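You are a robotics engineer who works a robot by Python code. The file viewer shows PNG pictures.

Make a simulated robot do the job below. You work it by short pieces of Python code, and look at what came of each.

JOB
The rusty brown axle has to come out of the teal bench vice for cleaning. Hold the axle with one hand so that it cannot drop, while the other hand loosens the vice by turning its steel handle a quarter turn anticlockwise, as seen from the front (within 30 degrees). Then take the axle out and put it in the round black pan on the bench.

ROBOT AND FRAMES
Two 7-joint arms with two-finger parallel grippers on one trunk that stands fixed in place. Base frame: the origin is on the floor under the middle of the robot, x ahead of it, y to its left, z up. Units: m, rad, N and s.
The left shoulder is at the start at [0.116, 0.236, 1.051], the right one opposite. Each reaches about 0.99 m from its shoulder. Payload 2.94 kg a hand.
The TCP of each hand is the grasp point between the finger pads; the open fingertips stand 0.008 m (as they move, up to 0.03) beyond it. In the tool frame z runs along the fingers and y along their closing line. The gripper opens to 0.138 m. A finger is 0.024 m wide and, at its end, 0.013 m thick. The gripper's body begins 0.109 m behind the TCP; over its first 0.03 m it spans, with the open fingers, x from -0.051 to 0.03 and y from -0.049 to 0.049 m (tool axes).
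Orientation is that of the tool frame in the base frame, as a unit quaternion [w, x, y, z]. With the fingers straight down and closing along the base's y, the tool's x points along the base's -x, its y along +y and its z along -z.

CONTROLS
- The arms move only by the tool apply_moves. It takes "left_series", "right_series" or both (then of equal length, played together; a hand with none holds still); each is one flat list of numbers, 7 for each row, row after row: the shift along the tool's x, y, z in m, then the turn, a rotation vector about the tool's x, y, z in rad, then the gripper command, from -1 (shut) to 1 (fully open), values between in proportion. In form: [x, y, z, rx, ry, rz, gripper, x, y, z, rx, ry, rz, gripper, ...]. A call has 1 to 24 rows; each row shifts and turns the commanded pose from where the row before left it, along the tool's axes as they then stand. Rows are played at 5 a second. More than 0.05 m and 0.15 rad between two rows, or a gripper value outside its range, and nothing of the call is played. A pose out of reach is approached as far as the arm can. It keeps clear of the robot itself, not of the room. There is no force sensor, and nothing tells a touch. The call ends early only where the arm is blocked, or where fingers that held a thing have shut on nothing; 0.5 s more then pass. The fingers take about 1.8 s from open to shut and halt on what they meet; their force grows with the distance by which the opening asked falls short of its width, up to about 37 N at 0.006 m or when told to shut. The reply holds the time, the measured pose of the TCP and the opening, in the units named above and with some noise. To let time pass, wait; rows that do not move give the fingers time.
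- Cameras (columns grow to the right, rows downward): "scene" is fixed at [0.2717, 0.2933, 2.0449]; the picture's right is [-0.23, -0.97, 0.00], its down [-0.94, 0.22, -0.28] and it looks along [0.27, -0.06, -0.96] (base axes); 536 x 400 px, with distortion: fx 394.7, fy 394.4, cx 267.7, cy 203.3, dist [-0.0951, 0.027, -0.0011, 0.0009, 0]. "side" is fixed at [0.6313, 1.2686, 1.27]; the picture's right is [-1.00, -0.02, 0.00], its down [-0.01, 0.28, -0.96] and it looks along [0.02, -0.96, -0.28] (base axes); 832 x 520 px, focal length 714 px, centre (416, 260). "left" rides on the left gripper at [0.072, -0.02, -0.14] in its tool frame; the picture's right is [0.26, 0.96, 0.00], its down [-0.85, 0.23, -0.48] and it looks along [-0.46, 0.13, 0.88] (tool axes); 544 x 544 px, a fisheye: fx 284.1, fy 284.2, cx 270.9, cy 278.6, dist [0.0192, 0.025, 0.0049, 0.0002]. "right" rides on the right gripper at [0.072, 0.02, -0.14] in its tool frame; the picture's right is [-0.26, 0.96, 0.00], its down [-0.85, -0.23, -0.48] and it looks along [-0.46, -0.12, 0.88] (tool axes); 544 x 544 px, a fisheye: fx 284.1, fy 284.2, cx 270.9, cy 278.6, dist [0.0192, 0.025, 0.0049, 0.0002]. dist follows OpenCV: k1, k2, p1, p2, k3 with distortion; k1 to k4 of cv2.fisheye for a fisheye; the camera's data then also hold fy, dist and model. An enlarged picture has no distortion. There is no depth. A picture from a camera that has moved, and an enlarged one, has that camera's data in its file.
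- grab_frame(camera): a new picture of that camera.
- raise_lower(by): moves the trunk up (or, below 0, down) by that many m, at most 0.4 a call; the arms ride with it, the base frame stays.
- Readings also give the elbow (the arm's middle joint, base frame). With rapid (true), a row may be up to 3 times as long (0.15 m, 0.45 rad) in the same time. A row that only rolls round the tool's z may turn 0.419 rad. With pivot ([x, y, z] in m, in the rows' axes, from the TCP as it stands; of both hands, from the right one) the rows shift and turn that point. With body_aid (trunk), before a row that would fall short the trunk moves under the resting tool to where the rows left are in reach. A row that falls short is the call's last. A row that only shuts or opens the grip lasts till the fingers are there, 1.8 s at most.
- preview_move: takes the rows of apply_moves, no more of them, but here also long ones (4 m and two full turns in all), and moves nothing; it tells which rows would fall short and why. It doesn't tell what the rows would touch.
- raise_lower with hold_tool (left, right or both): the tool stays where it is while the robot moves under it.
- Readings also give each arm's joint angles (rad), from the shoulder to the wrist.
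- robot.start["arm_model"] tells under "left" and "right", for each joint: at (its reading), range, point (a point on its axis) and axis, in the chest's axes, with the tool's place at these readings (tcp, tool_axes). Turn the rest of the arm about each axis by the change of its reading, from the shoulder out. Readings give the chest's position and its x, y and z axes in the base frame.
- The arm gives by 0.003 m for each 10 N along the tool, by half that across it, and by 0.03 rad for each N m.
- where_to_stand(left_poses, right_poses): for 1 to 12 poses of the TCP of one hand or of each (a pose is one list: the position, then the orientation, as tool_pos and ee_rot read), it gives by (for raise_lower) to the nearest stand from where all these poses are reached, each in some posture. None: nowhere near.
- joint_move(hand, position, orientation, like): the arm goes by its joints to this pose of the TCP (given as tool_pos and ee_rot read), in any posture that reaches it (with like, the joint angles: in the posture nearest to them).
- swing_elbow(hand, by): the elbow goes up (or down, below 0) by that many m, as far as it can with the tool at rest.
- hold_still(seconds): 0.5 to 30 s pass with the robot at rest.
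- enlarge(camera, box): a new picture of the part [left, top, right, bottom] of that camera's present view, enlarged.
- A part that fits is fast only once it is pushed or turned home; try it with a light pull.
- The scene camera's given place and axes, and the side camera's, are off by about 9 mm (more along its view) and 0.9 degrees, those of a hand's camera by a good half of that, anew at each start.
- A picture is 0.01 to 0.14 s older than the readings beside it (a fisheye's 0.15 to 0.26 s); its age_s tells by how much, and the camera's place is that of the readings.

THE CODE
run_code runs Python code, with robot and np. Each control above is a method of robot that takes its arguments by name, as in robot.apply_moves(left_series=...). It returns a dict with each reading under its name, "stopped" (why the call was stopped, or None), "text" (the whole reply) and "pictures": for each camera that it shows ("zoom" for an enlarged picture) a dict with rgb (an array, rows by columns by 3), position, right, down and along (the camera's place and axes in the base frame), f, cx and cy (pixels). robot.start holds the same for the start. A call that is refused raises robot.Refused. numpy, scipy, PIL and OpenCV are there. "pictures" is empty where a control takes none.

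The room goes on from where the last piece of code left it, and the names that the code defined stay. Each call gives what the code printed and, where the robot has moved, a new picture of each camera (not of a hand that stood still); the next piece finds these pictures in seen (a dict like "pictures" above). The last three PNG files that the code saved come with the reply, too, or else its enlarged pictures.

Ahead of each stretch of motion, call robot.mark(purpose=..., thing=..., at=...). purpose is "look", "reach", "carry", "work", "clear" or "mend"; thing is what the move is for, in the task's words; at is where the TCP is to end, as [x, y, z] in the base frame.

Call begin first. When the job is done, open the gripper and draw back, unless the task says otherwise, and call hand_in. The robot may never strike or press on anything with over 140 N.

Request:
begin()

```text
The code runs in /workdir/runs/start0.
time: 0.0
left_tool_pos: [0.5773, 0.4095, 1.2554]
left_ee_rot: [0.0, 0.001, 1.0, 0.0]
left_gripper_width: 0.1382
left_joint angles: [2.943, 1.162, -2.304, 1.096, 2.389, -2.011, 0.309]
left_elbow: [0.2593, 0.4187, 1.3436]
right_tool_pos: [0.5778, -0.1715, 1.251]
right_ee_rot: [0.0, 0.0, 1.0, 0.001]
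right_gripper_width: 0.1379
right_joint angles: [2.744, 0.955, -2.033, 0.946, -0.754, 2.011, -2.667]
right_elbow: [0.3258, -0.3491, 1.3408]
trunk travel left (down, up): [-0.187, 0.547]
chest position: [0.084, 0.0001, 1.0157]
chest axes: [[0.9729, -0.0004, -0.2314], [0.0004, 1.0, -0.0001], [0.2314, 0.0, 0.9729]]
at 0 s; pictures: scene, right, left, side
```

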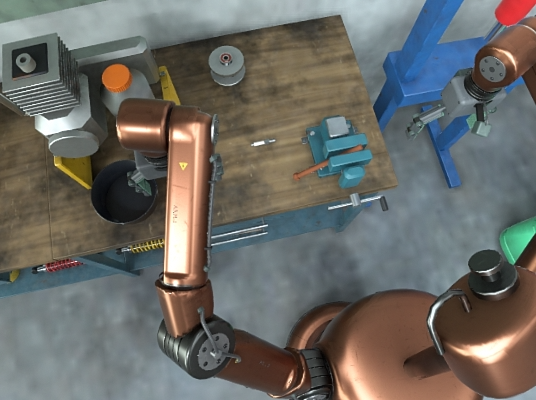

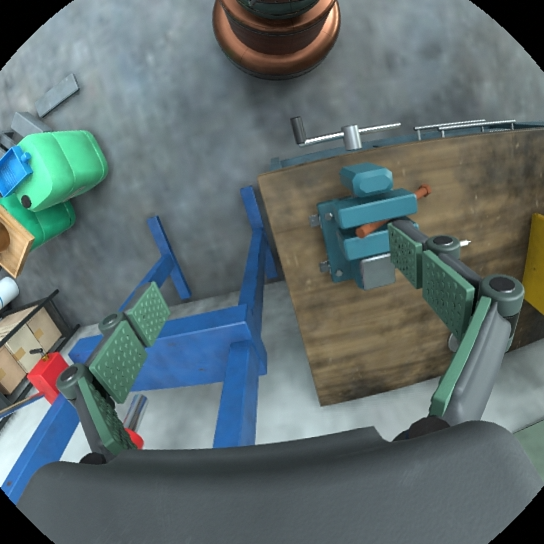

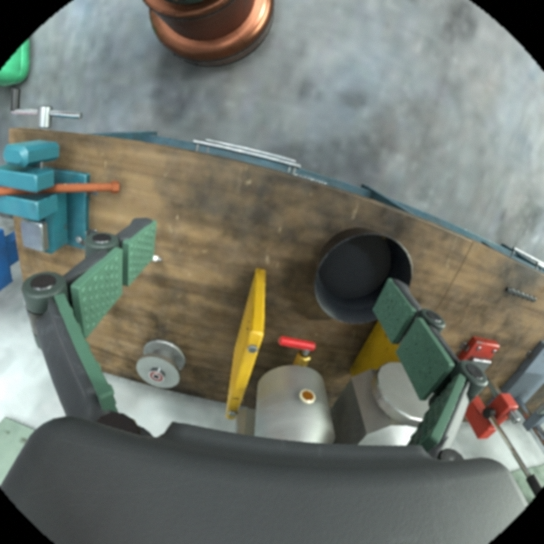

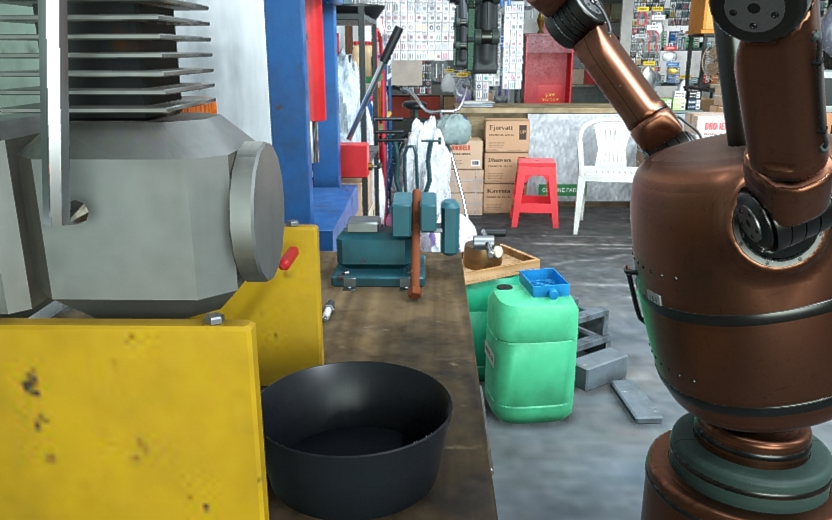

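```python
import json
print({k:(v if k not in('pictures',) else list(v.keys())) for k,v in robot.start.items()})
for c,p in robot.start['pictures'].items():
    print(c,{k:(v if k!='rgb' else v.shape) for k,v in p.items()})
Z={}
Z['s1']=robot.enlarge(camera='scene',box=[280,100,410,230])['pictures']['zoom']
Z['d1']=robot.enlarge(camera='side',box=[320,160,530,320])['pictures']['zoom']
Z['r1']=robot.enlarge(camera='right',box=[270,100,450,290])['pictures']['zoom']
for c,p in Z.items():
    print(c,{k:(v if k!='rgb' else v.shape) for k,v in p.items()})
```

```text
{'stopped': None, 'text': 'time: 0.0\nleft_tool_pos: [0.5773, 0.4095, 1.2554]\nleft_ee_rot: [0.0, 0.001, 1.0, 0.0]\nleft_gripper_width: 0.1382\nleft_joint angles: [2.943, 1.162, -2.304, 1.096, 2.389, -2.011, 0.309]\nleft_elbow: [0.2593, 0.4187, 1.3436]\nright_tool_pos: [0.5778, -0.1715, 1.251]\nright_ee_rot: [0.0, 0.0, 1.0, 0.001]\nright_gripper_width: 0.1379\nright_joint angles: [2.744, 0.955, -2.033, 0.946, -0.754, 2.011, -2.667]\nright_elbow: [0.3258, -0.3491, 1.3408]\ntrunk travel left (down, up): [-0.187, 0.547]\nchest position: [0.084, 0.0001, 1.0157]\nchest axes: [[0.9729, -0.0004, -0.2314], [0.0004, 1.0, -0.0001], [0.2314, 0.0, 0.9729]]', 'time': 0.0, 'left_tool_pos': [0.5773, 0.4095, 1.2554], 'left_ee_rot': [0.0, 0.001, 1.0, 0.0], 'left_gripper_width': 0.1382, 'left_joint angles': [2.943, 1.162, -2.304, 1.096, 2.389, -2.011, 0.309], 'left_elbow': [0.2593, 0.4187, 1.3436], 'right_tool_pos': [0.5778, -0.1715, 1.251], 'right_ee_rot': [0.0, 0.0, 1.0, 0.001], 'right_gripper_width': 0.1379, 'right_joint angles': [2.744, 0.955, -2.033, 0.946, -0.754, 2.011, -2.667], 'right_elbow': [0.3258, -0.3491, 1.3408], 'trunk travel left (down, up)': [-0.187, 0.547], 'chest position': [0.084, 0.0001, 1.0157], 'chest axes':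 [[0.9729, -0.0004, -0.2314], [0.0004, 1.0, -0.0001], [0.2314, 0.0, 0.9729]], 'pictures': ['scene', 'right', 'left', 'side'], 'arm_model': {'left': {'at': [2.94332, 1.16221, -2.30314, 1.09554, 2.38866, -2.0101, 0.3098], 'range': [[-1.15192, 2.96706], [-0.40143, 2.56563], [-2.56563, 2.56563], [0.03491, 2.51327], [-2.86234, 2.86234], [-2.00713, 2.00713], [-3.00197, 3.00197]], 'point': [[0.0195, 0.1748, 0.0001], [0.0238, 0.236, 0.0414], [0.0382, 0.2963, 0.1351], [0.096, 0.4183, 0.362], [0.1703, 0.4114, 0.4495], [0.3637, 0.4088, 0.5982], [0.3764, 0.4088, 0.5447]], 'axis': [[0.0001, -0.9553, -0.2956], [-0.9805, -0.0582, 0.1877], [-0.1278, -0.5367, -0.8341], [0.6292, 0.6062, -0.4864], [-0.7401, 0.2764, -0.613], [-0.297, -0.9523, -0.0707], [-0.2313, -0.0001, 0.9729]], 'slides': [False, False, False, False, False, False, False], 'tcp': [0.4231, 0.4088, 0.3482], 'tool_axes': [[-0.9729, 0.0005, -0.2313], [0.0005, 1.0, 0.0003], [0.2313, 0.0001, -0.9729]]}, 'right': {'at': [2.74383, 0.95539, -2.03401, 0.94544, -0.75363, 2.00992, -2.66616], 'range': [[-1.15192, 2.96706], [-0.40143, 2.56563], [-2.56563, 2.56563], [0.03491, 2.51327], [-2.86234, 2.86234], [-2.00713, 2.00713], [-3.00197, 3.00197]], 'point': [[0.0196, -0.1751, 0.0001], [0.028, -0.2366, 0.0402], [0.0625, -0.2777, 0.1388], [0.1626, -0.3492, 0.3724], [0.2346, -0.3273, 0.4594], [0.3664, -0.1718, 0.5935], [0.3791, -0.1717, 0.54]], 'axis': [[-0.0001, -0.9554, 0.2954], [0.9221, -0.1144, -0.3697], [0.3067, -0.3664, 0.8784], [-0.7195, 0.5149, 0.466], [0.6847, 0.4138, 0.6], [-0.4452, 0.8892, -0.1052], [0.2312, 0.0007, -0.9729]], 'slides': [False, False, False, False, False, False, False], 'tcp': [0.4258, -0.1716, 0.3434], 'tool_axes': [[-0.9729, 0.0004, -0.2312], [0.0002, 1.0, 0.0007], [0.2312, 0.0007, -0.9729]]}}}
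scene {'position': array([0.2717, 0.2933, 2.0449]), 'right': array([-0.2261, -0.9741,  0.    ]), 'down': array([-0.9364,  0.2173, -0.2756]), 'along': array([ 0.2685, -0.0623, -0.9613]), 'f': 394.7, 'cx': 267.7, 'cy': 203.3, 'fy': 394.4, 'dist': array([-0.0951,  0.027 , -0.0011,  0.0009,  0.    ]), 'model': 'radial', 'age_s': 0.112, 'rgb': (400, 536, 3)}
right {'position': array([ 0.5065, -0.1521,  1.3907]), 'right': array([0.2624, 0.965 , 0.0013]), 'down': array([ 0.8487, -0.2314,  0.4757]), 'along': array([ 0.4592, -0.1237, -0.8796]), 'f': 284.1, 'cx': 270.9, 'cy': 278.6, 'fy': 284.2, 'dist': array([0.0192, 0.025 , 0.0049, 0.0002]), 'model': 'fisheye', 'age_s': 0.18, 'rgb': (544, 544, 3)}
left {'position': array([0.5032, 0.3883, 1.3967]), 'right': array([-2.619e-01,  9.651e-01,  4.000e-04]), 'down': array([0.8484, 0.2301, 0.4766]), 'along': array([ 0.4599,  0.1252, -0.879 ]), 'f': 284.1, 'cx': 270.9, 'cy': 278.6, 'fy': 284.2, 'dist': array([0.0192, 0.025 , 0.0049, 0.0002]), 'model': 'fisheye', 'age_s': 0.233, 'rgb': (544, 544, 3)}
side {'position': array([0.6313, 1.2686, 1.27  ]), 'right': array([-0.9998, -0.0224,  0.    ]), 'down': array([-0.0064,  0.2844, -0.9587]), 'along': array([ 0.0214, -0.9584, -0.2845]), 'f': 714.3, 'cx': 416.0, 'cy': 260.0, 'age_s': 0.116, 'rgb': (520, 832, 3)}
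s1 {'position': array([0.2717, 0.2933, 2.0449]), 'right': array([-0.2261, -0.9741,  0.    ]), 'down': array([-0.9364,  0.2173, -0.2756]), 'along': array([ 0.2685, -0.0623, -0.9613]), 'f': 1181.3, 'cx': 32.9, 'cy': 314.5, 'age_s': 0.112, 'rgb': (396, 536, 3)}
d1 {'position': array([0.6313, 1.2686, 1.27  ]), 'right': array([-0.9998, -0.0224,  0.    ]), 'down': array([-0.0064,  0.2844, -0.9587]), 'along': array([ 0.0214, -0.9584, -0.2845]), 'f': 2321.6, 'cx': 386.8, 'cy': 325.0, 'age_s': 0.116, 'rgb': (520, 832, 3)}
r1 {'position': array([ 0.5065, -0.1521,  1.3907]), 'right': array([0.2624, 0.965 , 0.0013]), 'down': array([ 0.8487, -0.2314,  0.4757]), 'along': array([ 0.4592, -0.1237, -0.8796]), 'f': 623.8, 'cx': 14.3, 'cy': 515.3, 'age_s': 0.18, 'rgb': (544, 544, 3)}
at 0 s; pictures: 002_zoom.png, 003_zoom.png, 004_zoom.png
```

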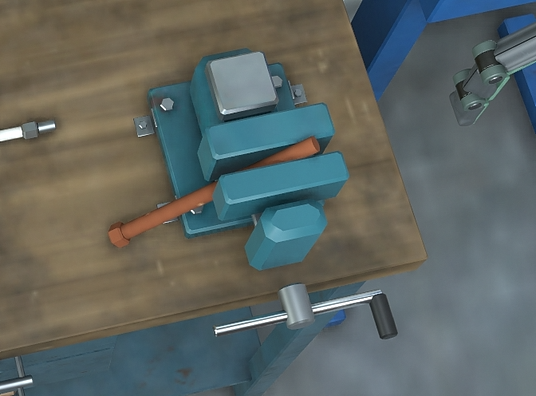

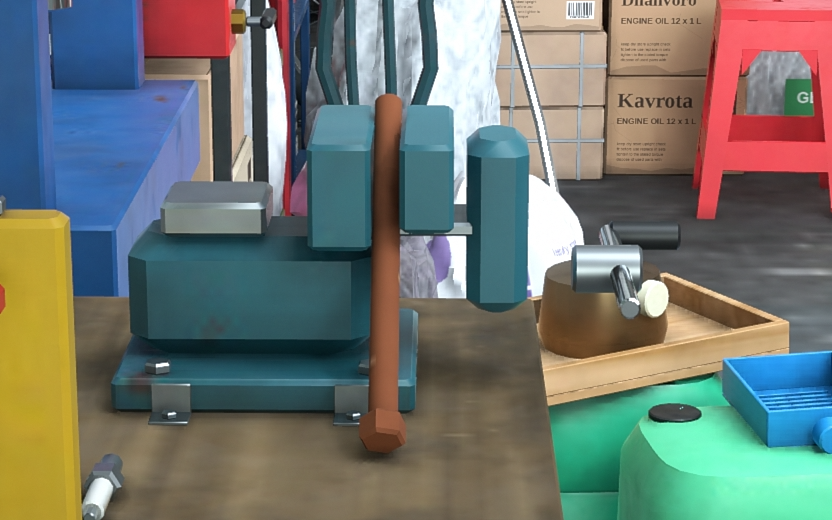

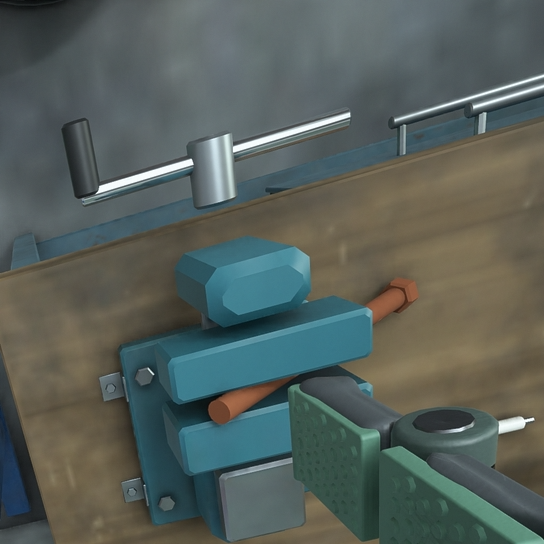

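```python
Z['l1']=robot.enlarge(camera='left',box=[0,80,150,260])['pictures']['zoom']
Z['l2']=robot.enlarge(camera='left',box=[280,200,440,360])['pictures']['zoom']
Z['s2']=robot.enlarge(camera='scene',box=[40,100,200,240])['pictures']['zoom']
for c,p in Z.items():
    print(c,{k:(v if k!='rgb' else v.shape) for k,v in p.items()})
```

```text
s1 {'position': array([0.2717, 0.2933, 2.0449]), 'right': array([-0.2261, -0.9741,  0.    ]), 'down': array([-0.9364,  0.2173, -0.2756]), 'along': array([ 0.2685, -0.0623, -0.9613]), 'f': 1181.3, 'cx': 32.9, 'cy': 314.5, 'age_s': 0.112, 'rgb': (396, 536, 3)}
d1 {'position': array([0.6313, 1.2686, 1.27  ]), 'right': array([-0.9998, -0.0224,  0.    ]), 'down': array([-0.0064,  0.2844, -0.9587]), 'along': array([ 0.0214, -0.9584, -0.2845]), 'f': 2321.6, 'cx': 386.8, 'cy': 325.0, 'age_s': 0.116, 'rgb': (520, 832, 3)}
r1 {'position': array([ 0.5065, -0.1521,  1.3907]), 'right': array([0.2624, 0.965 , 0.0013]), 'down': array([ 0.8487, -0.2314,  0.4757]), 'along': array([ 0.4592, -0.1237, -0.8796]), 'f': 623.8, 'cx': 14.3, 'cy': 515.3, 'age_s': 0.18, 'rgb': (544, 544, 3)}
l1 {'position': array([0.5032, 0.3883, 1.3967]), 'right': array([-2.619e-01,  9.651e-01,  4.000e-04]), 'down': array([0.8484, 0.2301, 0.4766]), 'along': array([ 0.4599,  0.1252, -0.879 ]), 'f': 472.3, 'cx': 757.1, 'cy': 565.6, 'age_s': 0.233, 'rgb': (544, 544, 3)}
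l2 {'position': array([0.5032, 0.3883, 1.3967]), 'right': array([-2.619e-01,  9.651e-01,  4.000e-04]), 'down': array([0.8484, 0.2301, 0.4766]), 'along': array([ 0.4599,  0.1252, -0.879 ]), 'f': 829.4, 'cx': -26.9, 'cy': 266.8, 'age_s': 0.233, 'rgb': (544, 544, 3)}
s2 {'position': array([0.2717, 0.2933, 2.0449]), 'right': array([-0.2261, -0.9741,  0.    ]), 'down': array([-0.9364,  0.2173, -0.2756]), 'along': array([ 0.2685, -0.0623, -0.9613]), 'f': 1075.4, 'cx': 682.7, 'cy': 291.7, 'age_s': 0.112, 'rgb': (396, 536, 3)}
at 0 s; pictures: 005_zoom.png, 006_zoom.png, 007_zoom.png
```

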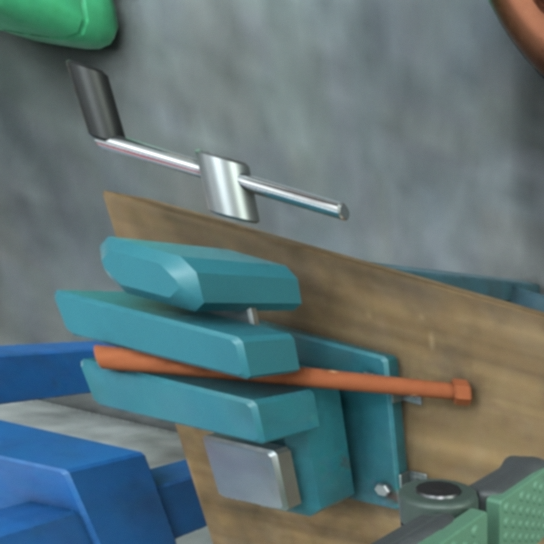

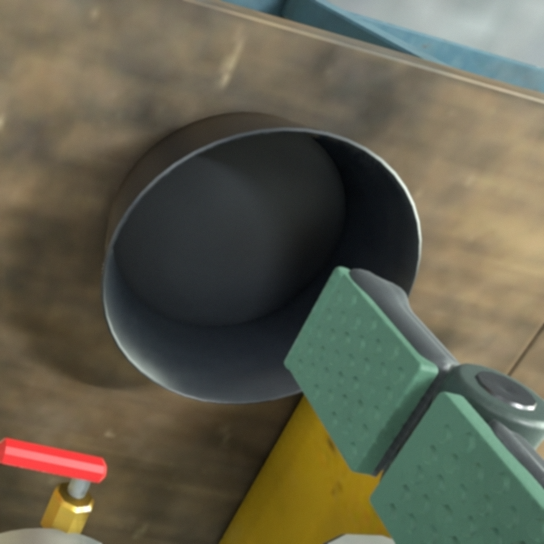

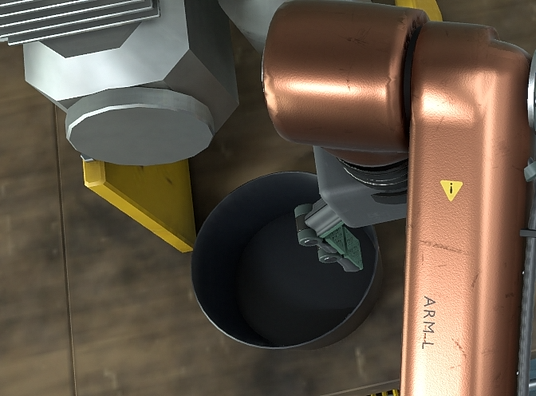

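```python
import cv2
from PIL import Image
from scipy.spatial.transform import Rotation as Rot
def ray(p,u,v):
    if 'dist' in p and p.get('dist') is not None:
        K=np.array([[p['f'],0,p['cx']],[0,p.get('fy',p['f']),p['cy']],[0,0,1.]])
        pt=np.array([[[u,v]]],float)
        if p['model']=='fisheye': xy=cv2.fisheye.undistortPoints(pt,K,np.array(p['dist'],float))[0,0]
        else: xy=cv2.undistortPoints(pt,K,np.array(p['dist'],float))[0,0]
    else: xy=[(u-p['cx'])/p['f'],(v-p['cy'])/p['f']]
    d=xy[0]*np.array(p['right'])+xy[1]*np.array(p['down'])+np.array(p['along'])
    return np.array(p['position']),d/np.linalg.norm(d)
def proj(p,X):
    d=np.array(X)-p['position']; c=np.array([d@p['right'],d@p['down'],d@p['along']])
    if 'dist' in p and p.get('dist') is not None:
        K=np.array([[p['f'],0,p['cx']],[0,p.get('fy',p['f']),p['cy']],[0,0,1.]])
        if p['model']=='fisheye': return cv2.fisheye.projectPoints(c.reshape(1,1,3),np.zeros(3),np.zeros(3),K,np.array(p['dist'],float))[0][0,0]
        return cv2.projectPoints(c.reshape(1,1,3),np.zeros(3),np.zeros(3),K,np.array(p['dist'],float))[0][0,0]
    return np.array([p['cx']+p['f']*c[0]/c[2],p['cy']+p['f']*c[1]/c[2]])
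def tri(obs,show=True,name=''):
    A=np.zeros((3,3));b=np.zeros(3);R=[]
    for p,u,v in obs:
        if isinstance(p,str):p=Z[p]
        o,d=ray(p,u,v);M=np.eye(3)-np.outer(d,d);A+=M;b+=M@o;R.append((o,d))
    X=np.linalg.solve(A,b)
    if show: print(name,np.round(X,4),'res mm',[round(1000*np.linalg.norm(np.cross(X-o,d)),1) for o,d in R])
    return X
def plane(p,u,v,val,ax=2):
    if isinstance(p,str):p=Z[p]
    o,d=ray(p,u,v);return o+d*(val-o[ax])/d[ax]
OBS={
'head':[('s1',118,235),('d1',383,430),('r1',403,294),('l1',461,390)],
'tip':[('s1',316,145),('d1',389,104),('r1',220,411),('l1',99,355)],
'hub':[('s1',297,306),('d1',607,269),('r1',212,170),('l1',227,186)],
'barL':[('s1',215,332),('d1',629,309),('r1',351,117),('l1',344,212)],
'knobtip':[('s1',388,334),('d1',679,236),('r1',75,123),('l1',87,68)],
'corner':[('s1',426,259),('d1',532,298),('r1',-1,273),('l1',104,191)],
'bolt':[('s1',166,103),('d1',158,365),('l1',382,489)],
}
for k,o in OBS.items(): tri(o,name=k); 
for k,o in OBS.items():
    if len(o)==4: tri(o[2:],name=k+' hands'); tri(o[:2],name=k+' fixed')
Z['d2']=robot.enlarge(camera='side',box=[230,330,510,520])['pictures']['zoom']
Z['d3']=robot.enlarge(camera='side',box=[420,195,530,275])['pictures']['zoom']
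Z['s3']=robot.enlarge(camera='scene',box=[315,165,405,230])['pictures']['zoom']
```

```text
head [0.6597 0.1147 0.8768] res mm [np.float64(4.3), np.float64(6.5), np.float64(7.7), np.float64(6.5)]
tip [ 0.6605 -0.0673  1.0152] res mm [np.float64(4.4), np.float64(7.1), np.float64(7.1), np.float64(4.7)]
hub [ 0.5331 -0.0317  0.9252] res mm [np.float64(3.6), np.float64(6.3), np.float64(6.5), np.float64(6.0)]
barL [0.5266 0.0548 0.9263] res mm [np.float64(3.9), np.float64(6.4), np.float64(7.1), np.float64(5.5)]
knobtip [ 0.4847 -0.1113  0.9246] res mm [np.float64(3.3), np.float64(6.2), np.float64(5.5), np.float64(6.3)]
corner [ 0.5672 -0.1913  0.8639] res mm [np.float64(8.7), np.float64(8.1), np.float64(10.7), np.float64(7.0)]
bolt [0.7917 0.0224 0.878 ] res mm [np.float64(5.2), np.float64(4.1), np.float64(2.1)]
head hands [0.6562 0.1156 0.8885] res mm [np.float64(4.3), np.float64(4.3)]
head fixed [0.6618 0.1103 0.8694] res mm [np.float64(2.8), np.float64(2.8)]
tip hands [ 0.658  -0.0633  1.0247] res mm [np.float64(2.5), np.float64(2.5)]
tip fixed [ 0.6619 -0.0743  1.0075] res mm [np.float64(2.1), np.float64(2.1)]
hub hands [ 0.5324 -0.0287  0.9362] res mm [np.float64(3.0), np.float64(3.0)]
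hub fixed [ 0.534  -0.0373  0.9177] res mm [np.float64(1.7), np.float64(1.7)]
barL hands [0.5262 0.0568 0.9371] res mm [np.float64(2.9), np.float64(2.9)]
barL fixed [0.5272 0.0493 0.9183] res mm [np.float64(0.9), np.float64(0.9)]
knobtip hands [ 0.485  -0.1074  0.9358] res mm [np.float64(2.6), np.float64(2.6)]
knobtip fixed [ 0.4852 -0.1163  0.9177] res mm [np.float64(2.4), np.float64(2.4)]
corner hands [ 0.5646 -0.1795  0.8838] res mm [np.float64(0.5), np.float64(0.5)]
corner fixed [ 0.5693 -0.2055  0.8519] res mm [np.float64(0.9), np.float64(0.9)]
at 0 s; pictures: 008_zoom.png, 009_zoom.png, 010_zoom.png
```

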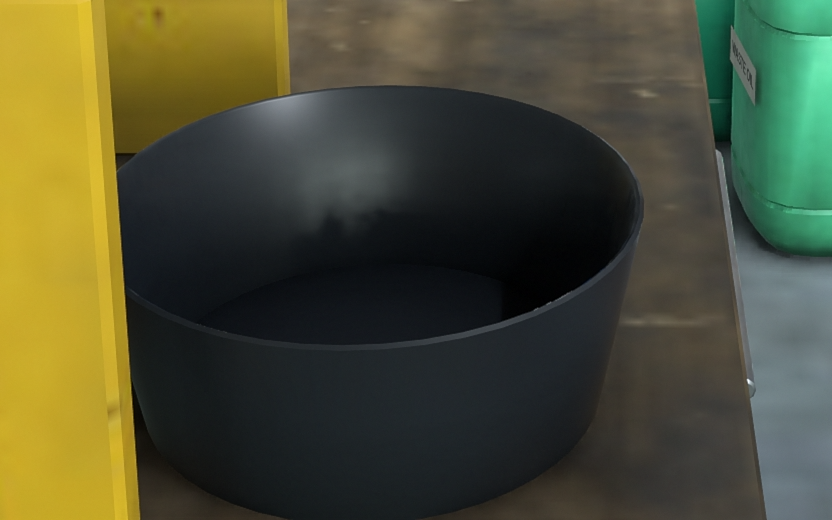

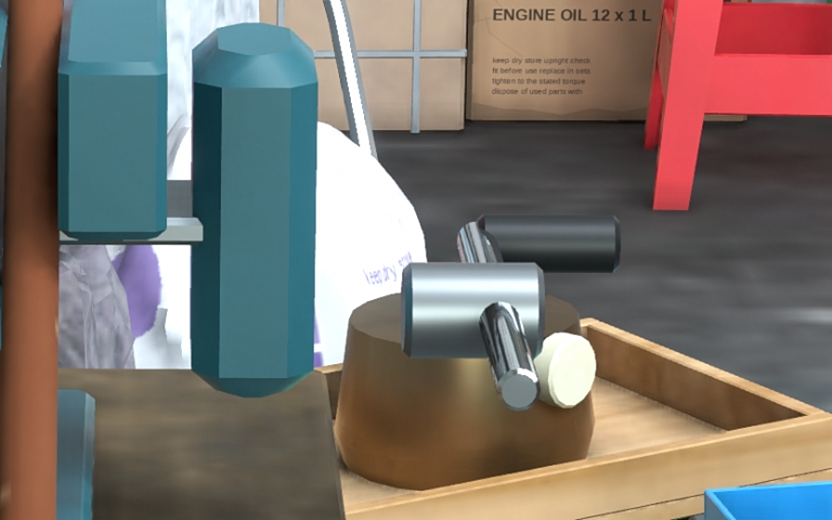

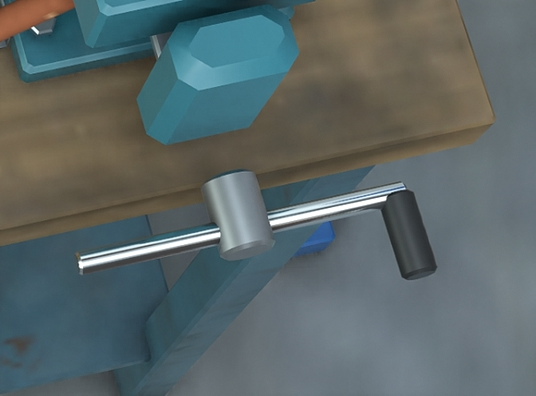

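```python
for c in robot.start['pictures']: Z[c+'0']=robot.start['pictures'][c]
Z['s4']=robot.enlarge(camera='scene',box=[336,0,536,200])['pictures']['zoom']
Z['r2']=robot.enlarge(camera='right',box=[60,180,340,460])['pictures']['zoom']
Z['d4']=robot.enlarge(camera='side',box=[200,0,620,280])['pictures']['zoom']
```

```text
at 0 s; pictures: 011_zoom.png, 012_zoom.png, 013_zoom.png
```

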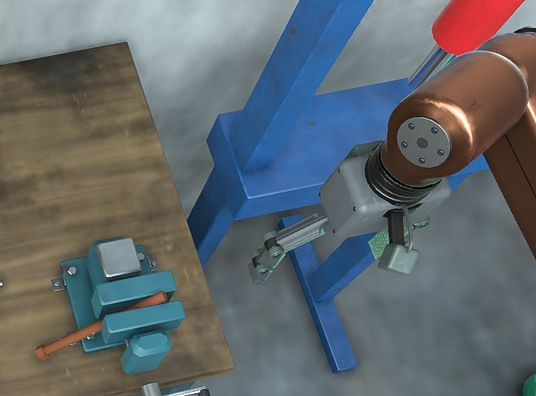

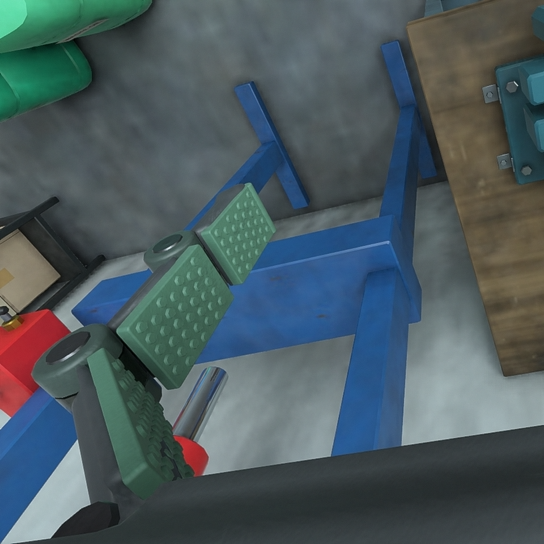

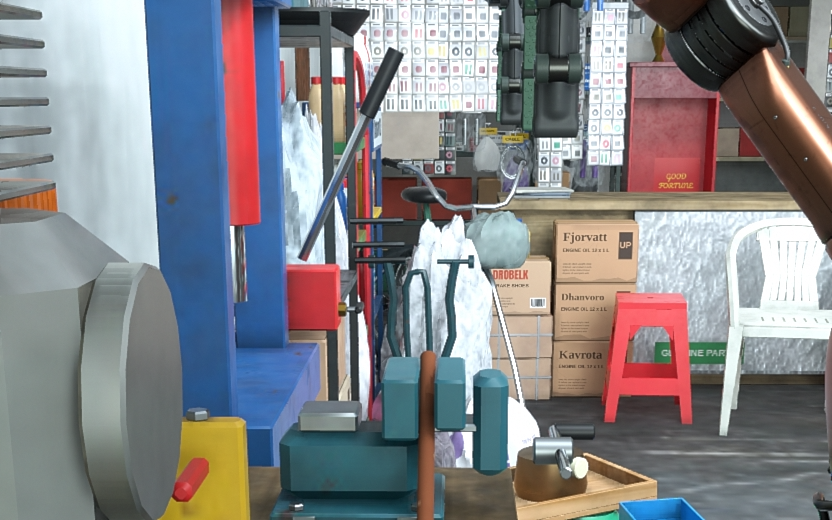

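```python
from scipy.optimize import least_squares
np.set_printoptions(precision=4,suppress=True,linewidth=150)
def camof(k):
    if k.startswith('scene') or (k[0]=='s' and not k.startswith('side')): return 'scene'
    if k.startswith('side') or k[0]=='d': return 'side'
    return 'right' if k[0]=='r' else 'left'
CAMS=['scene','side','right','left']
CAL={c:np.zeros(6) for c in CAMS}
def corr(k,cal=None):
    p=dict(Z[k]);c=(cal or CAL)[camof(k)]
    R=np.array([p['right'],p['down'],p['along']]).T
    p['position']=p['position']+R@c[:3]
    R2=R@Rot.from_rotvec(c[3:]).as_matrix()
    p['right'],p['down'],p['along']=R2.T
    return p
OBS['farcorner']=[('s4',127,42),('r2',504,376)]
OBS['presscorner']=[('s4',247,200),('r2',390,242),('d4',272,428)]
OBS['foot']=[('s4',344,369),('r2',391,42)]
OBS['clipR']=[('s1',298,93),('r1',133,491)]
OBS['boltR']=[('s1',276,81),('r1',167,504)]
OBS['clipL']=[('s1',142,125),('d1',169,414)]
OBS['plugtip']=[('r1',535,420),('scene0',250.5,144.7)]
OBS['corner']=[('s1',426,259),('d1',532,298),('r2',407,24),('l1',104,191)]
OBS['ybolt']=[('side0',294,222),('left0',253,348)]
def bundle(OBS,known={},show=True):
    names=list(OBS)
    X0=np.array([tri([(corr(k),u,v) for k,u,v in OBS[n]],show=False) for n in names])
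    def res(x):
        cal={c:x[6*i:6*i+6] for i,c in enumerate(CAMS)}
        P=x[24:].reshape(-1,3);r=[]
        for c in CAMS:
            s=1 if c in('scene','side') else .55
            r+=list(cal[c][:3]/(np.array([.005,.005,.008])*s))+list(cal[c][3:]/(.009*s))
        cc={}
        for X,ob in list(zip(P,[OBS[n] for n in names]))+list(known.values()):
            for k,u,v in ob:
                if k not in cc: cc[k]=corr(k,cal)
                o,d=ray(cc[k],u,v);dist=np.linalg.norm(X-o)
                r+=list(np.cross(X-o,d)/(0.0006+0.0012*dist))
        return np.array(r)
    s=least_squares(res,np.r_[np.concatenate([CAL[c] for c in CAMS]),X0.ravel()],loss='soft_l1')
    for i,c in enumerate(CAMS): CAL[c]=s.x[6*i:6*i+6]
    if show: print(CAL,s.cost)
    return {n:tri([(corr(k),u,v) for k,u,v in OBS[n]],name=n,show=show) for n in names}
KN={'ltip':(np.array([0.5773,0.4095+0.075,1.2474]),[('d4',555,137)])}
P=bundle(OBS,KN)
rim={'d2':[(390,86),(290,94),(200,121),(130,163),(500,96),(590,130),(643,208),(610,268),(500,328),(345,349),(200,330),(130,295)],
'l2':[(270,128),(200,149),(130,205),(103,285),(135,365),(235,403),(421,240),(390,165),(330,134)],
's2':[(191,255),(215,208),(280,172),(210,320),(280,349),(340,325),(374,255)]}
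def fitcircle(obs,x0):
    def r(x): return [np.linalg.norm(plane(corr(k),u,v,x[2])[:2]-x[:2])-x[3] for k in obs for u,v in obs[k]]
    s=least_squares(r,x0);print(s.x,np.round(1000*s.fun,1));return s.x
pan=fitcircle(rim,[.7,.55,.94,.1])
bot={'l2':[(345,210),(300,298),(220,326),(150,306),(115,255),(325,150)],'d2':[(400,264),(490,277),(300,275),(230,303)],'s2':[(238,285),(255,237),(255,330)]}
panb=fitcircle(bot,[.7,.55,.86,.1])
```

```text
{'scene': array([-0.0027, -0.0035,  0.0064, -0.0049,  0.0006, -0.0106]), 'side': array([-0.0012,  0.0013,  0.0028,  0.0085, -0.0001,  0.0019]), 'right': array([-0.0028, -0.0027,  0.004 , -0.0005,  0.0002, -0.002 ]), 'left': array([ 0.0009,  0.002 ,  0.0023, -0.0041,  0.0005,  0.0005])} 65.25165268330137
head [0.6597 0.1151 0.8798] res mm [np.float64(0.3), np.float64(0.7), np.float64(0.6), np.float64(1.5)]
tip [ 0.6607 -0.0654  1.0186] res mm [np.float64(0.3), np.float64(0.1), np.float64(0.7), np.float64(0.3)]
hub [ 0.5343 -0.0311  0.929 ] res mm [np.float64(0.1), np.float64(0.3), np.float64(0.1), np.float64(0.4)]
barL [0.5276 0.0547 0.9291] res mm [np.float64(1.4), np.float64(1.1), np.float64(0.6), np.float64(0.1)]
knobtip [ 0.4865 -0.1099  0.9294] res mm [np.float64(1.4), np.float64(1.1), np.float64(0.5), np.float64(0.2)]
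corner [ 0.5695 -0.1956  0.8657] res mm [np.float64(0.3), np.float64(1.1), np.float64(1.6), np.float64(1.0)]
bolt [0.7888 0.0317 0.8896] res mm [np.float64(1.6), np.float64(1.1), np.float64(0.6)]
farcorner [ 1.2435 -0.196   0.8655] res mm [np.float64(0.2), np.float64(0.2)]
presscorner [ 0.858  -0.3067  0.8849] res mm [np.float64(1.1), np.float64(1.6), np.float64(0.7)]
foot [ 0.4943 -0.183   1.1995] res mm [np.float64(38.7), np.float64(38.7)]
clipR [ 0.7789 -0.1152  0.8712] res mm [np.float64(0.5), np.float64(0.5)]
boltR [ 0.7896 -0.0895  0.89  ] res mm [np.float64(0.4), np.float64(0.4)]
clipL [0.7795 0.0589 0.8695] res mm [np.float64(0.3), np.float64(0.3)]
plugtip [0.7999 0.2315 0.8735] res mm [np.float64(0.2), np.float64(0.2)]
ybolt [0.7961 0.4411 1.077 ] res mm [np.float64(0.1), np.float64(0.1)]
[0.7076 0.6329 0.9395 0.0988] [ 0.   1.2 -0.3 -1.   0.2 -1.1 -2.1 -2.2 -0.2 -0.1  0.7  0.2  1.2  0.9  1.8  0.  -0.4 -0.3 -0.   1.   0.2  1.  -0.5  0.7 -0.1  1.3  0.6 -2.7]
[0.7074 0.6322 0.8684 0.0808] [ 0.   3.2  1.1 -0.4  0.4  0.8 -0.1 -0.4  0.3 -0.6 -3.3 -1.3  0.3]
at 0 s; pictures: none, as the robot has not moved
```

```python
del OBS['foot']
P=bundle(OBS,KN)
pan=fitcircle(rim,[.7,.55,.94,.1]);panb=fitcircle(bot,[.7,.55,.86,.1])
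Z['l3']=robot.enlarge(camera='left',box=[210,220,450,460])['pictures']['zoom']
Z['s5']=robot.enlarge(camera='scene',box=[0,30,230,230])['pictures']['zoom']
Z['d5']=robot.enlarge(camera='side',box=[0,80,480,400])['pictures']['zoom']
```

```text
{'scene': array([-0.0009, -0.0008,  0.0047, -0.0028, -0.0011, -0.0091]), 'side': array([-0.0013,  0.0011,  0.0019,  0.0078, -0.0001,  0.0022]), 'right': array([-0.0021, -0.0015,  0.0042,  0.0015, -0.002 , -0.0027]), 'left': array([ 0.0009,  0.002 ,  0.0026, -0.0043,  0.0006,  0.0009])} 6.983134382631824
head [0.6599 0.115  0.8791] res mm [np.float64(0.3), np.float64(0.7), np.float64(0.6), np.float64(1.4)]
tip [ 0.6608 -0.0657  1.018 ] res mm [np.float64(0.4), np.float64(0.2), np.float64(0.3), np.float64(0.4)]
hub [ 0.5343 -0.0312  0.9282] res mm [np.float64(0.4), np.float64(0.4), np.float64(0.3), np.float64(0.3)]
barL [0.5276 0.0547 0.9284] res mm [np.float64(1.9), np.float64(1.1), np.float64(0.8), np.float64(0.2)]
knobtip [ 0.4864 -0.1101  0.9285] res mm [np.float64(0.9), np.float64(0.9), np.float64(0.4), np.float64(0.0)]
corner [ 0.5695 -0.1961  0.8646] res mm [np.float64(0.7), np.float64(1.3), np.float64(1.4), np.float64(1.1)]
bolt [0.7891 0.0314 0.8888] res mm [np.float64(1.5), np.float64(1.1), np.float64(0.5)]
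farcorner [ 1.2457 -0.1974  0.8634] res mm [np.float64(0.6), np.float64(0.6)]
presscorner [ 0.8583 -0.3076  0.8839] res mm [np.float64(1.2), np.float64(1.7), np.float64(0.6)]
clipR [ 0.779  -0.1157  0.8706] res mm [np.float64(0.4), np.float64(0.4)]
boltR [ 0.7896 -0.09    0.8895] res mm [np.float64(0.3), np.float64(0.3)]
clipL [0.7798 0.0586 0.8687] res mm [np.float64(0.3), np.float64(0.3)]
plugtip [0.8007 0.2316 0.8718] res mm [np.float64(0.0), np.float64(0.0)]
ybolt [0.7964 0.4412 1.0768] res mm [np.float64(0.1), np.float64(0.1)]
[0.708  0.6336 0.9393 0.099 ] [-0.1  1.  -0.5 -1.3  0.2 -1.1 -2.  -2.1 -0.3 -0.4  0.3 -0.1  1.4  1.2  2.1  0.3 -0.3 -0.7 -0.5  0.8  0.2  1.7  0.2  1.2  0.2  1.2  0.4 -3. ]
[0.7079 0.6328 0.868  0.081 ] [-0.4  2.7  0.7 -0.5  0.4  0.6  0.  -0.3  0.3 -0.7 -2.7 -0.6  0.5]
at 0 s; pictures: 014_zoom.png, 015_zoom.png, 016_zoom.png
```

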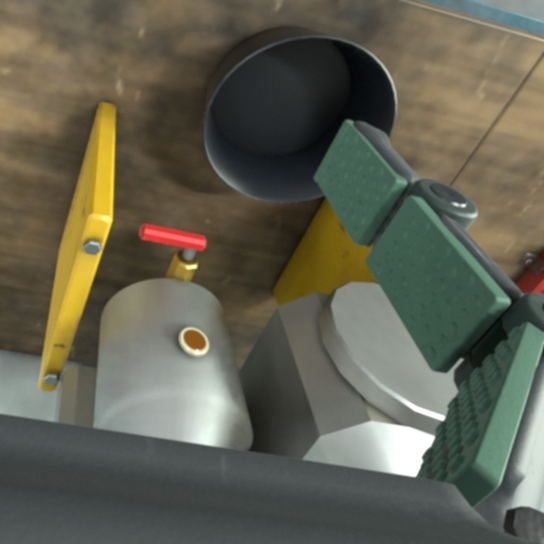

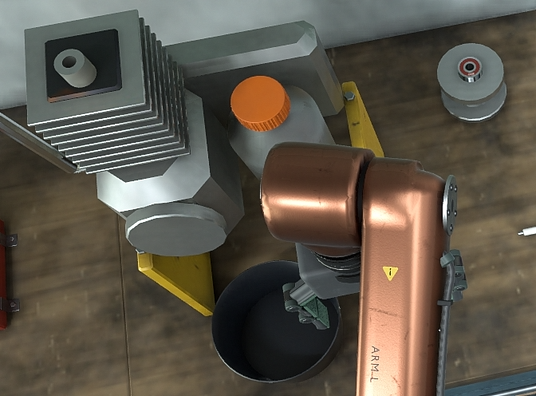

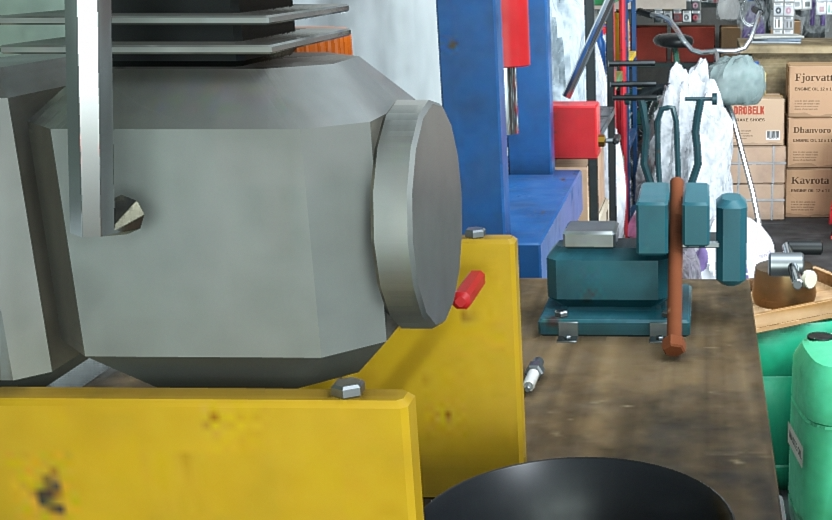

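```python
def T(name,*obs): return tri([(corr(k),u,v) for k,u,v in obs],name=name)
T('cover centre',('s5',175,236),('d5',438,213))
T('red tap',('l3',173,237),('d5',469,290))
T('yellow1 top front',('l3',100,217),('d5',516,237))
print('yellow1 bottom',plane(corr('l3'),108,103,.865))
T('yellow2 top front',('s5',146,269),('d5',412,395))
print('yellow2 bottom',plane(corr('s5'),212,316,.865))
T('front jaw top left',('s1',222,190),('r1',357,305),('d1',427,144))
T('front jaw top right',('s1',344,166),('r1',163,352),('d1',428,108))
for k,u,v in [('l1',246,339),('l1',250,377),('l1',293,336),('l1',298,371),('l1',56,292),('l1',72,335)]:
    print(k,u,v,plane(corr(k),u,v,0.622,0),plane(corr(k),u,v,0.652,0))
T('boss top',('s3',236,54),('r1',263,287),('d3',254,39))
hf=T('hub front',('s3',247,249),('r1',209,138),('d3',545,310))
kb=T('knob base',('s3',399,195),('r1',88,192),('d3',478,244))
kt=T('knob tip',('s3',420,272),('r1',75,123),('d3',619,244))
def width(k,X,px): 
    p=corr(k);return px/p['f']*((X-p['position'])@p['along'])
print('knob d',width('d3',kt,57),'hub d',width('d3',hf,95),'bar',width('d3',P['barL'],39),'axle',width('d1',P['head'],30),'head',width('d1',P['head'],47))
help(robot.preview_move);help(robot.apply_moves);help(robot.where_to_stand);help(robot.joint_move)
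```

```text
cover centre [0.7695 0.6855 1.1436] res mm [np.float64(1.7), np.float64(1.7)]
red tap [0.7907 0.512  1.0522] res mm [np.float64(0.5), np.float64(0.5)]
yellow1 top front [0.7689 0.4406 1.0723] res mm [np.float64(0.6), np.float64(0.6)]
yellow1 bottom [0.7697 0.4413 0.865 ]
yellow2 top front [0.7685 0.7608 1.0723] res mm [np.float64(0.8), np.float64(0.8)]
yellow2 bottom [0.7668 0.7595 0.865 ]
front jaw top left [0.633  0.026  1.0091] res mm [np.float64(7.0), np.float64(12.5), np.float64(6.7)]
front jaw top right [ 0.6318 -0.0903  1.0083] res mm [np.float64(6.0), np.float64(12.9), np.float64(7.1)]
l1 246 339 [0.622  0.0389 1.0166] [ 0.652  -0.0517  0.9188]
l1 250 377 [0.622  0.1035 1.0891] [0.652  0.0296 1.01  ]
l1 293 336 [0.622  0.0389 0.9769] [ 0.652  -0.0518  0.8689]
l1 298 371 [0.622  0.1045 1.0562] [0.652  0.0308 0.9687]
l1 56 292 [ 0.622  -0.073   1.0229] [ 0.652  -0.1926  0.9268]
l1 72 335 [0.622  0.0151 1.094 ] [ 0.652  -0.0817  1.0162]
boss top [ 0.5962 -0.03    1.0066] res mm [np.float64(3.5), np.float64(0.8), np.float64(2.8)]
hub front [ 0.5154 -0.0303  0.9285] res mm [np.float64(0.7), np.float64(1.0), np.float64(1.5)]
knob base [ 0.5267 -0.1114  0.9285] res mm [np.float64(0.9), np.float64(1.0), np.float64(0.9)]
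knob tip [ 0.4857 -0.1105  0.9286] res mm [np.float64(0.2), np.float64(0.8), np.float64(1.0)]
knob d 0.017361481532665157 hub d 0.027374115996839067 bar 0.01055457804456554 axle 0.01570257713415132 head 0.024600704176837074
Help on function call in module __main__:

call(**given)

Help on function call in module __main__:

call(**given)

Help on function call in module __main__:

call(**given)

Help on function call in module __main__:

call(**given)
at 0 s; pictures: none, as the robot has not moved
```

```python
from scipy.spatial.transform import Slerp
def q2R(q): return Rot.from_quat([q[1],q[2],q[3],q[0]])
def R2q(R): q=R.as_quat();return [float(q[3]),float(q[0]),float(q[1]),float(q[2])]
last=robot.start
def pose(h,r=None):
    r=r or last;return np.array(r[h+'_tool_pos']),q2R(r[h+'_ee_rot'])
def G(w): return float(np.clip(2*w/0.138-1,-1,1))
def rows(start,path):
    p,R=start;out=[]
    for p2,R2,g in path:
        out+=list(R.inv().apply(p2-p))+list((R.inv()*R2).as_rotvec())+[g];p,R=p2,R2
    return [float(x) for x in out]
def ease(n,a=.25):
    t=(np.arange(n)+.5)/n;v=np.minimum(1,np.minimum(t,1-t)/a);return np.cumsum(v)/v.sum()
def bez(pts,t):
    pts=[np.array(p,float) for p in pts]
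    while len(pts)>1: pts=[a*(1-t)+b*t for a,b in zip(pts,pts[1:])]
    return pts[0]
def seg(start,end,n,g0,g1=None,via=(),a=.25):
    g1=g0 if g1 is None else g1
    sl=Slerp([0,1],Rot.concatenate([start[1],end[1]]))
    return [(bez([start[0],*via,end[0]],t),sl(min(t,1)),float(np.clip(g0+(g1-g0)*t,-1,1))) for t in ease(n,a)]
def mx(r):
    r=np.array(r).reshape(-1,7);return np.linalg.norm(r[:,:3],axis=1).max(),np.linalg.norm(r[:,3:6],axis=1).max()
def Rx(d): return Rot.from_euler('x',d,degrees=True)
def Ry(d): return Rot.from_euler('y',d,degrees=True)
def Rz(d): return Rot.from_euler('z',d,degrees=True)
DOWN=q2R([0,0,1,0])
head=P['head'].copy();tip=P['tip'].copy();ax=(tip-head)/np.linalg.norm(tip-head)
RL=Rx(-30)*Rz(-90)*DOWN;print(RL.as_matrix())
gL=head+0.082*ax;preL=gL-0.085*RL.apply([0,0,1])
hub=np.array([0.503,-0.0305,0.9285])
RR=Rx(90)*DOWN;gR=hub+[0,-.08,0];preR=gR-0.07*RR.apply([0,0,1])
print(gL,preL,gR,preR)
pl=seg(pose('left'),(preL,RL),18,1,G(.06),via=[preL-0.16*RL.apply([0,0,1])])
pr=seg(pose('right'),(preR,RR),18,1,G(.055),via=[preR+[0,-.10,.08]])
rl=rows(pose('left'),pl);rr=rows(pose('right'),pr);print(mx(rl),mx(rr))
print(robot.preview_move(left_series=rl,right_series=rr)['text'])
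turn=[(hub+Rx(-a).apply(gR-hub),Rx(-a)*RR,-1) for a in np.linspace(15,90,6)]
pr2=pr[1::2]+[(gR,RR,0)]+turn
pl2=pl[1::2]+[(gL,RL,0)]*7
print(robot.preview_move(left_series=rows(pose('left'),pl2),right_series=rows(pose('right'),pr2)))
```

```text
[[-0.     1.     0.   ]
 [ 0.866  0.    -0.5  ]
 [-0.5   -0.    -0.866]]
[0.6603 0.05   0.929 ] [0.6603 0.0925 1.0026] [ 0.503  -0.1105  0.9285] [ 0.503  -0.1805  0.9285]
(np.float64(0.03706978350596873), np.float64(0.12068584797010445)) (np.float64(0.0348021274011317), np.float64(0.11573087661601718))
every row is in reach
{'stopped': None, 'text': 'every row is in reach', 'every row is in reach': '', 'pictures': {}}
at 0 s; pictures: scene, side
```

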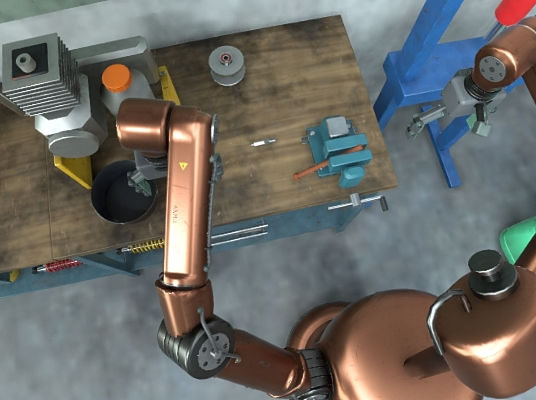

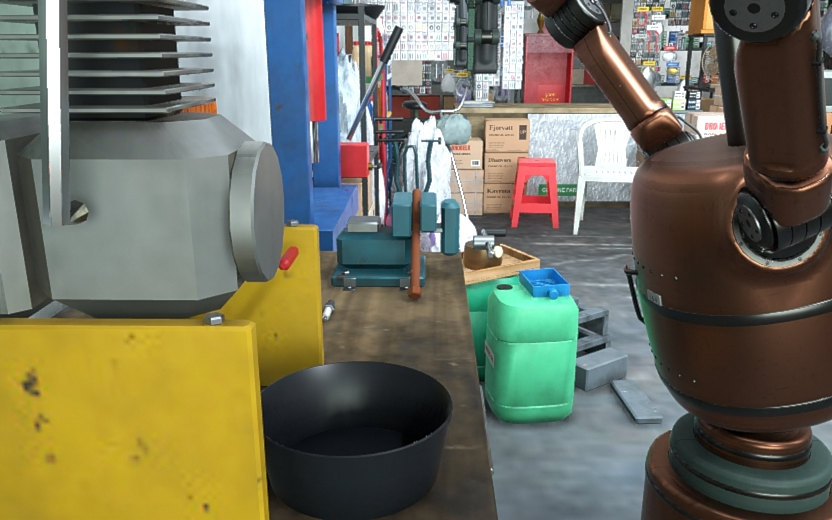

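```python
Rp=Ry(-20)*Rx(16)*RL;print(Rp.as_matrix())
pl3=pl[1::2]+[(gL,RL,0),(gL+[0,.05,.09],RL,0),(np.array([.66,.4,1.04]),Rp,0),(np.array([.7,.63,1.02]),Rp,0),(np.array([.708,.63,.91]),Rp,0)]
t=robot.preview_move(left_series=rows(pose('left'),pl3))['text'];print(t)
if t.startswith('every'):
    preL=gL-0.065*RL.apply([0,0,1])
    pl=seg(pose('left'),(preL,RL),17,1,G(.06),via=[preL-0.17*RL.apply([0,0,1])])
    robot.mark(purpose='reach',thing='rusty brown axle',at=[float(x) for x in gL])
    last=robot.apply_moves(left_series=rows(pose('left'),pl));print(last['text']);print(preL,R2q(RL))
```

```text
[[ 0.0827  0.9397  0.3319]
 [ 0.9703  0.     -0.2419]
 [-0.2273  0.342  -0.9118]]
every row is in reach
time: 4.0
left_tool_pos: [0.6609, 0.082, 0.986]
left_ee_rot: [0.182, 0.683, 0.683, -0.184]
left_gripper_width: 0.0594
left_joint angles: [2.234, 1.157, -1.635, 1.7, 2.391, -1.141, -0.688]
left_elbow: [0.3887, 0.4429, 1.2185]
right_tool_pos: [0.5779, -0.1713, 1.2513]
right_ee_rot: [-0.001, 0.0, 1.0, 0.001]
right_gripper_width: 0.1379
right_joint angles: [2.744, 0.955, -2.033, 0.944, -0.754, 2.011, -2.667]
right_elbow: [0.3258, -0.3491, 1.3408]
left joints allow a turn about the tool's z of: [2.443, -4.014]
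trunk travel left (down, up): [-0.187, 0.547]
chest position: [0.0839, 0.0001, 1.0158]
chest axes: [[0.9729, 0.0, -0.2312], [0.0, 1.0, -0.0001], [0.2312, 0.0001, 0.9729]]
[0.6603 0.0825 0.9853] [0.1830127018922193, 0.6830127018922193, 0.6830127018922194, -0.18301270189221933]
at 4 s; pictures: scene, left, side
```

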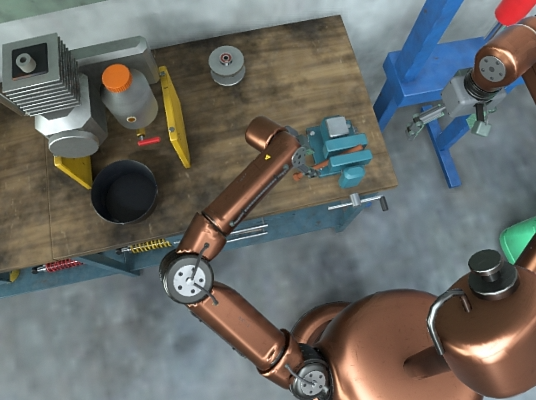

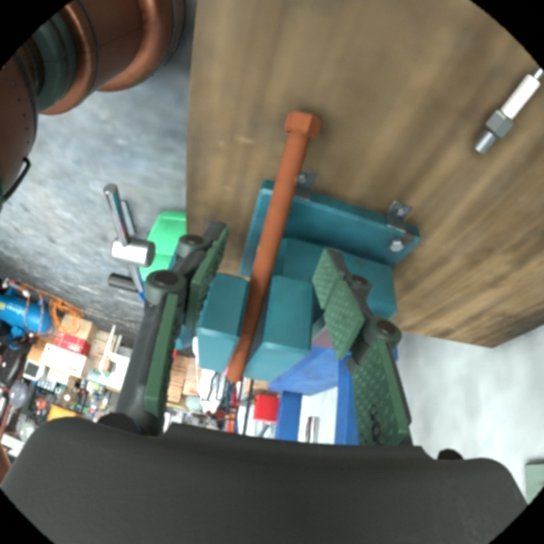

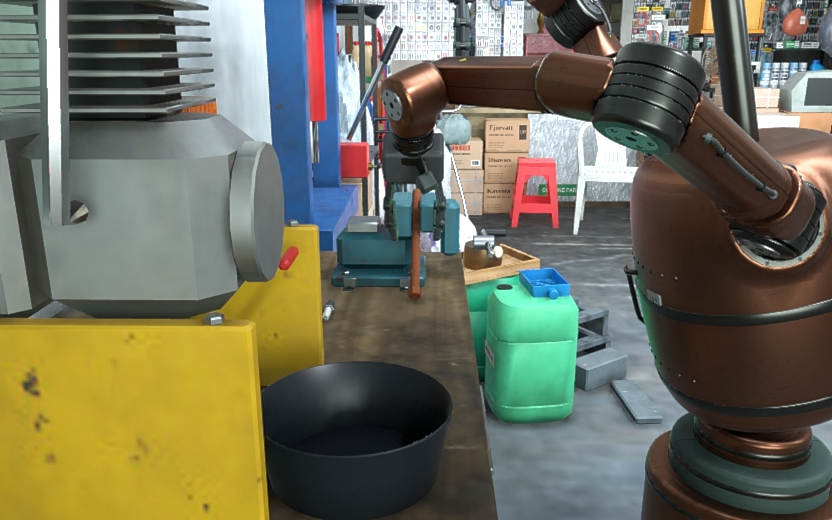

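```python
def zoom(k,cam,box,pts=()):
    Z[k]=robot.enlarge(camera=cam,box=box)['pictures']['zoom']
    im=Z[k]['rgb'].copy()
    for X in pts:
        u=proj(corr(k),X);cv2.drawMarker(im,(int(round(u[0])),int(round(u[1]))),(255,0,255),cv2.MARKER_CROSS,9,1);print(k,np.round(X,4),np.round(u,1))
    Image.fromarray(im).save(k+'.png')
def tips(h):
    p,R=pose(h);w=last[h+'_gripper_width']
    return [p+R.apply([0,s*w/2,z]) for s in(-1,1) for z in (0,.025)]
zoom('d6','side',[345,170,505,305],tips('left')+[gL,head])
zoom('l4','left',[180,90,400,390],tips('left')+[gL,head,tip])
zoom('l5','left',[70,160,210,320],[hf,kt,kb,P['barL']])
```

```text
d6 [0.6312 0.082  0.9861] [444.7 218. ]
d6 [0.6311 0.0695 0.9644] [444.6 258.6]
d6 [0.6906 0.082  0.9859] [310.4 218. ]
d6 [0.6905 0.0695 0.9643] [312.3 258.5]
d6 [0.6603 0.05   0.929 ] [380.8 322.6]
d6 [0.6599 0.115  0.8791] [378.6 471.2]
l4 [0.6312 0.082  0.9861] [150.5 323.9]
l4 [0.6311 0.0695 0.9644] [160.7 298. ]
l4 [0.6906 0.082  0.9859] [309.5 362.1]
l4 [0.6905 0.0695 0.9643] [300.1 332.6]
l4 [0.6603 0.05   0.929 ] [231.3 281.3]
l4 [0.6599 0.115  0.8791] [280.3  96.8]
l4 [ 0.6608 -0.0657  1.018 ] [170.3 511.3]
l5 [ 0.5154 -0.0303  0.9285] [230.4 318.3]
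l5 [ 0.4857 -0.1105  0.9286] [210.4 414.5]
l5 [ 0.5267 -0.1114  0.9285] [312.  437.4]
l5 [0.5276 0.0547 0.9284] [184.3 125.3]
at 4 s; pictures: d6.png, l4.png, l5.png
```

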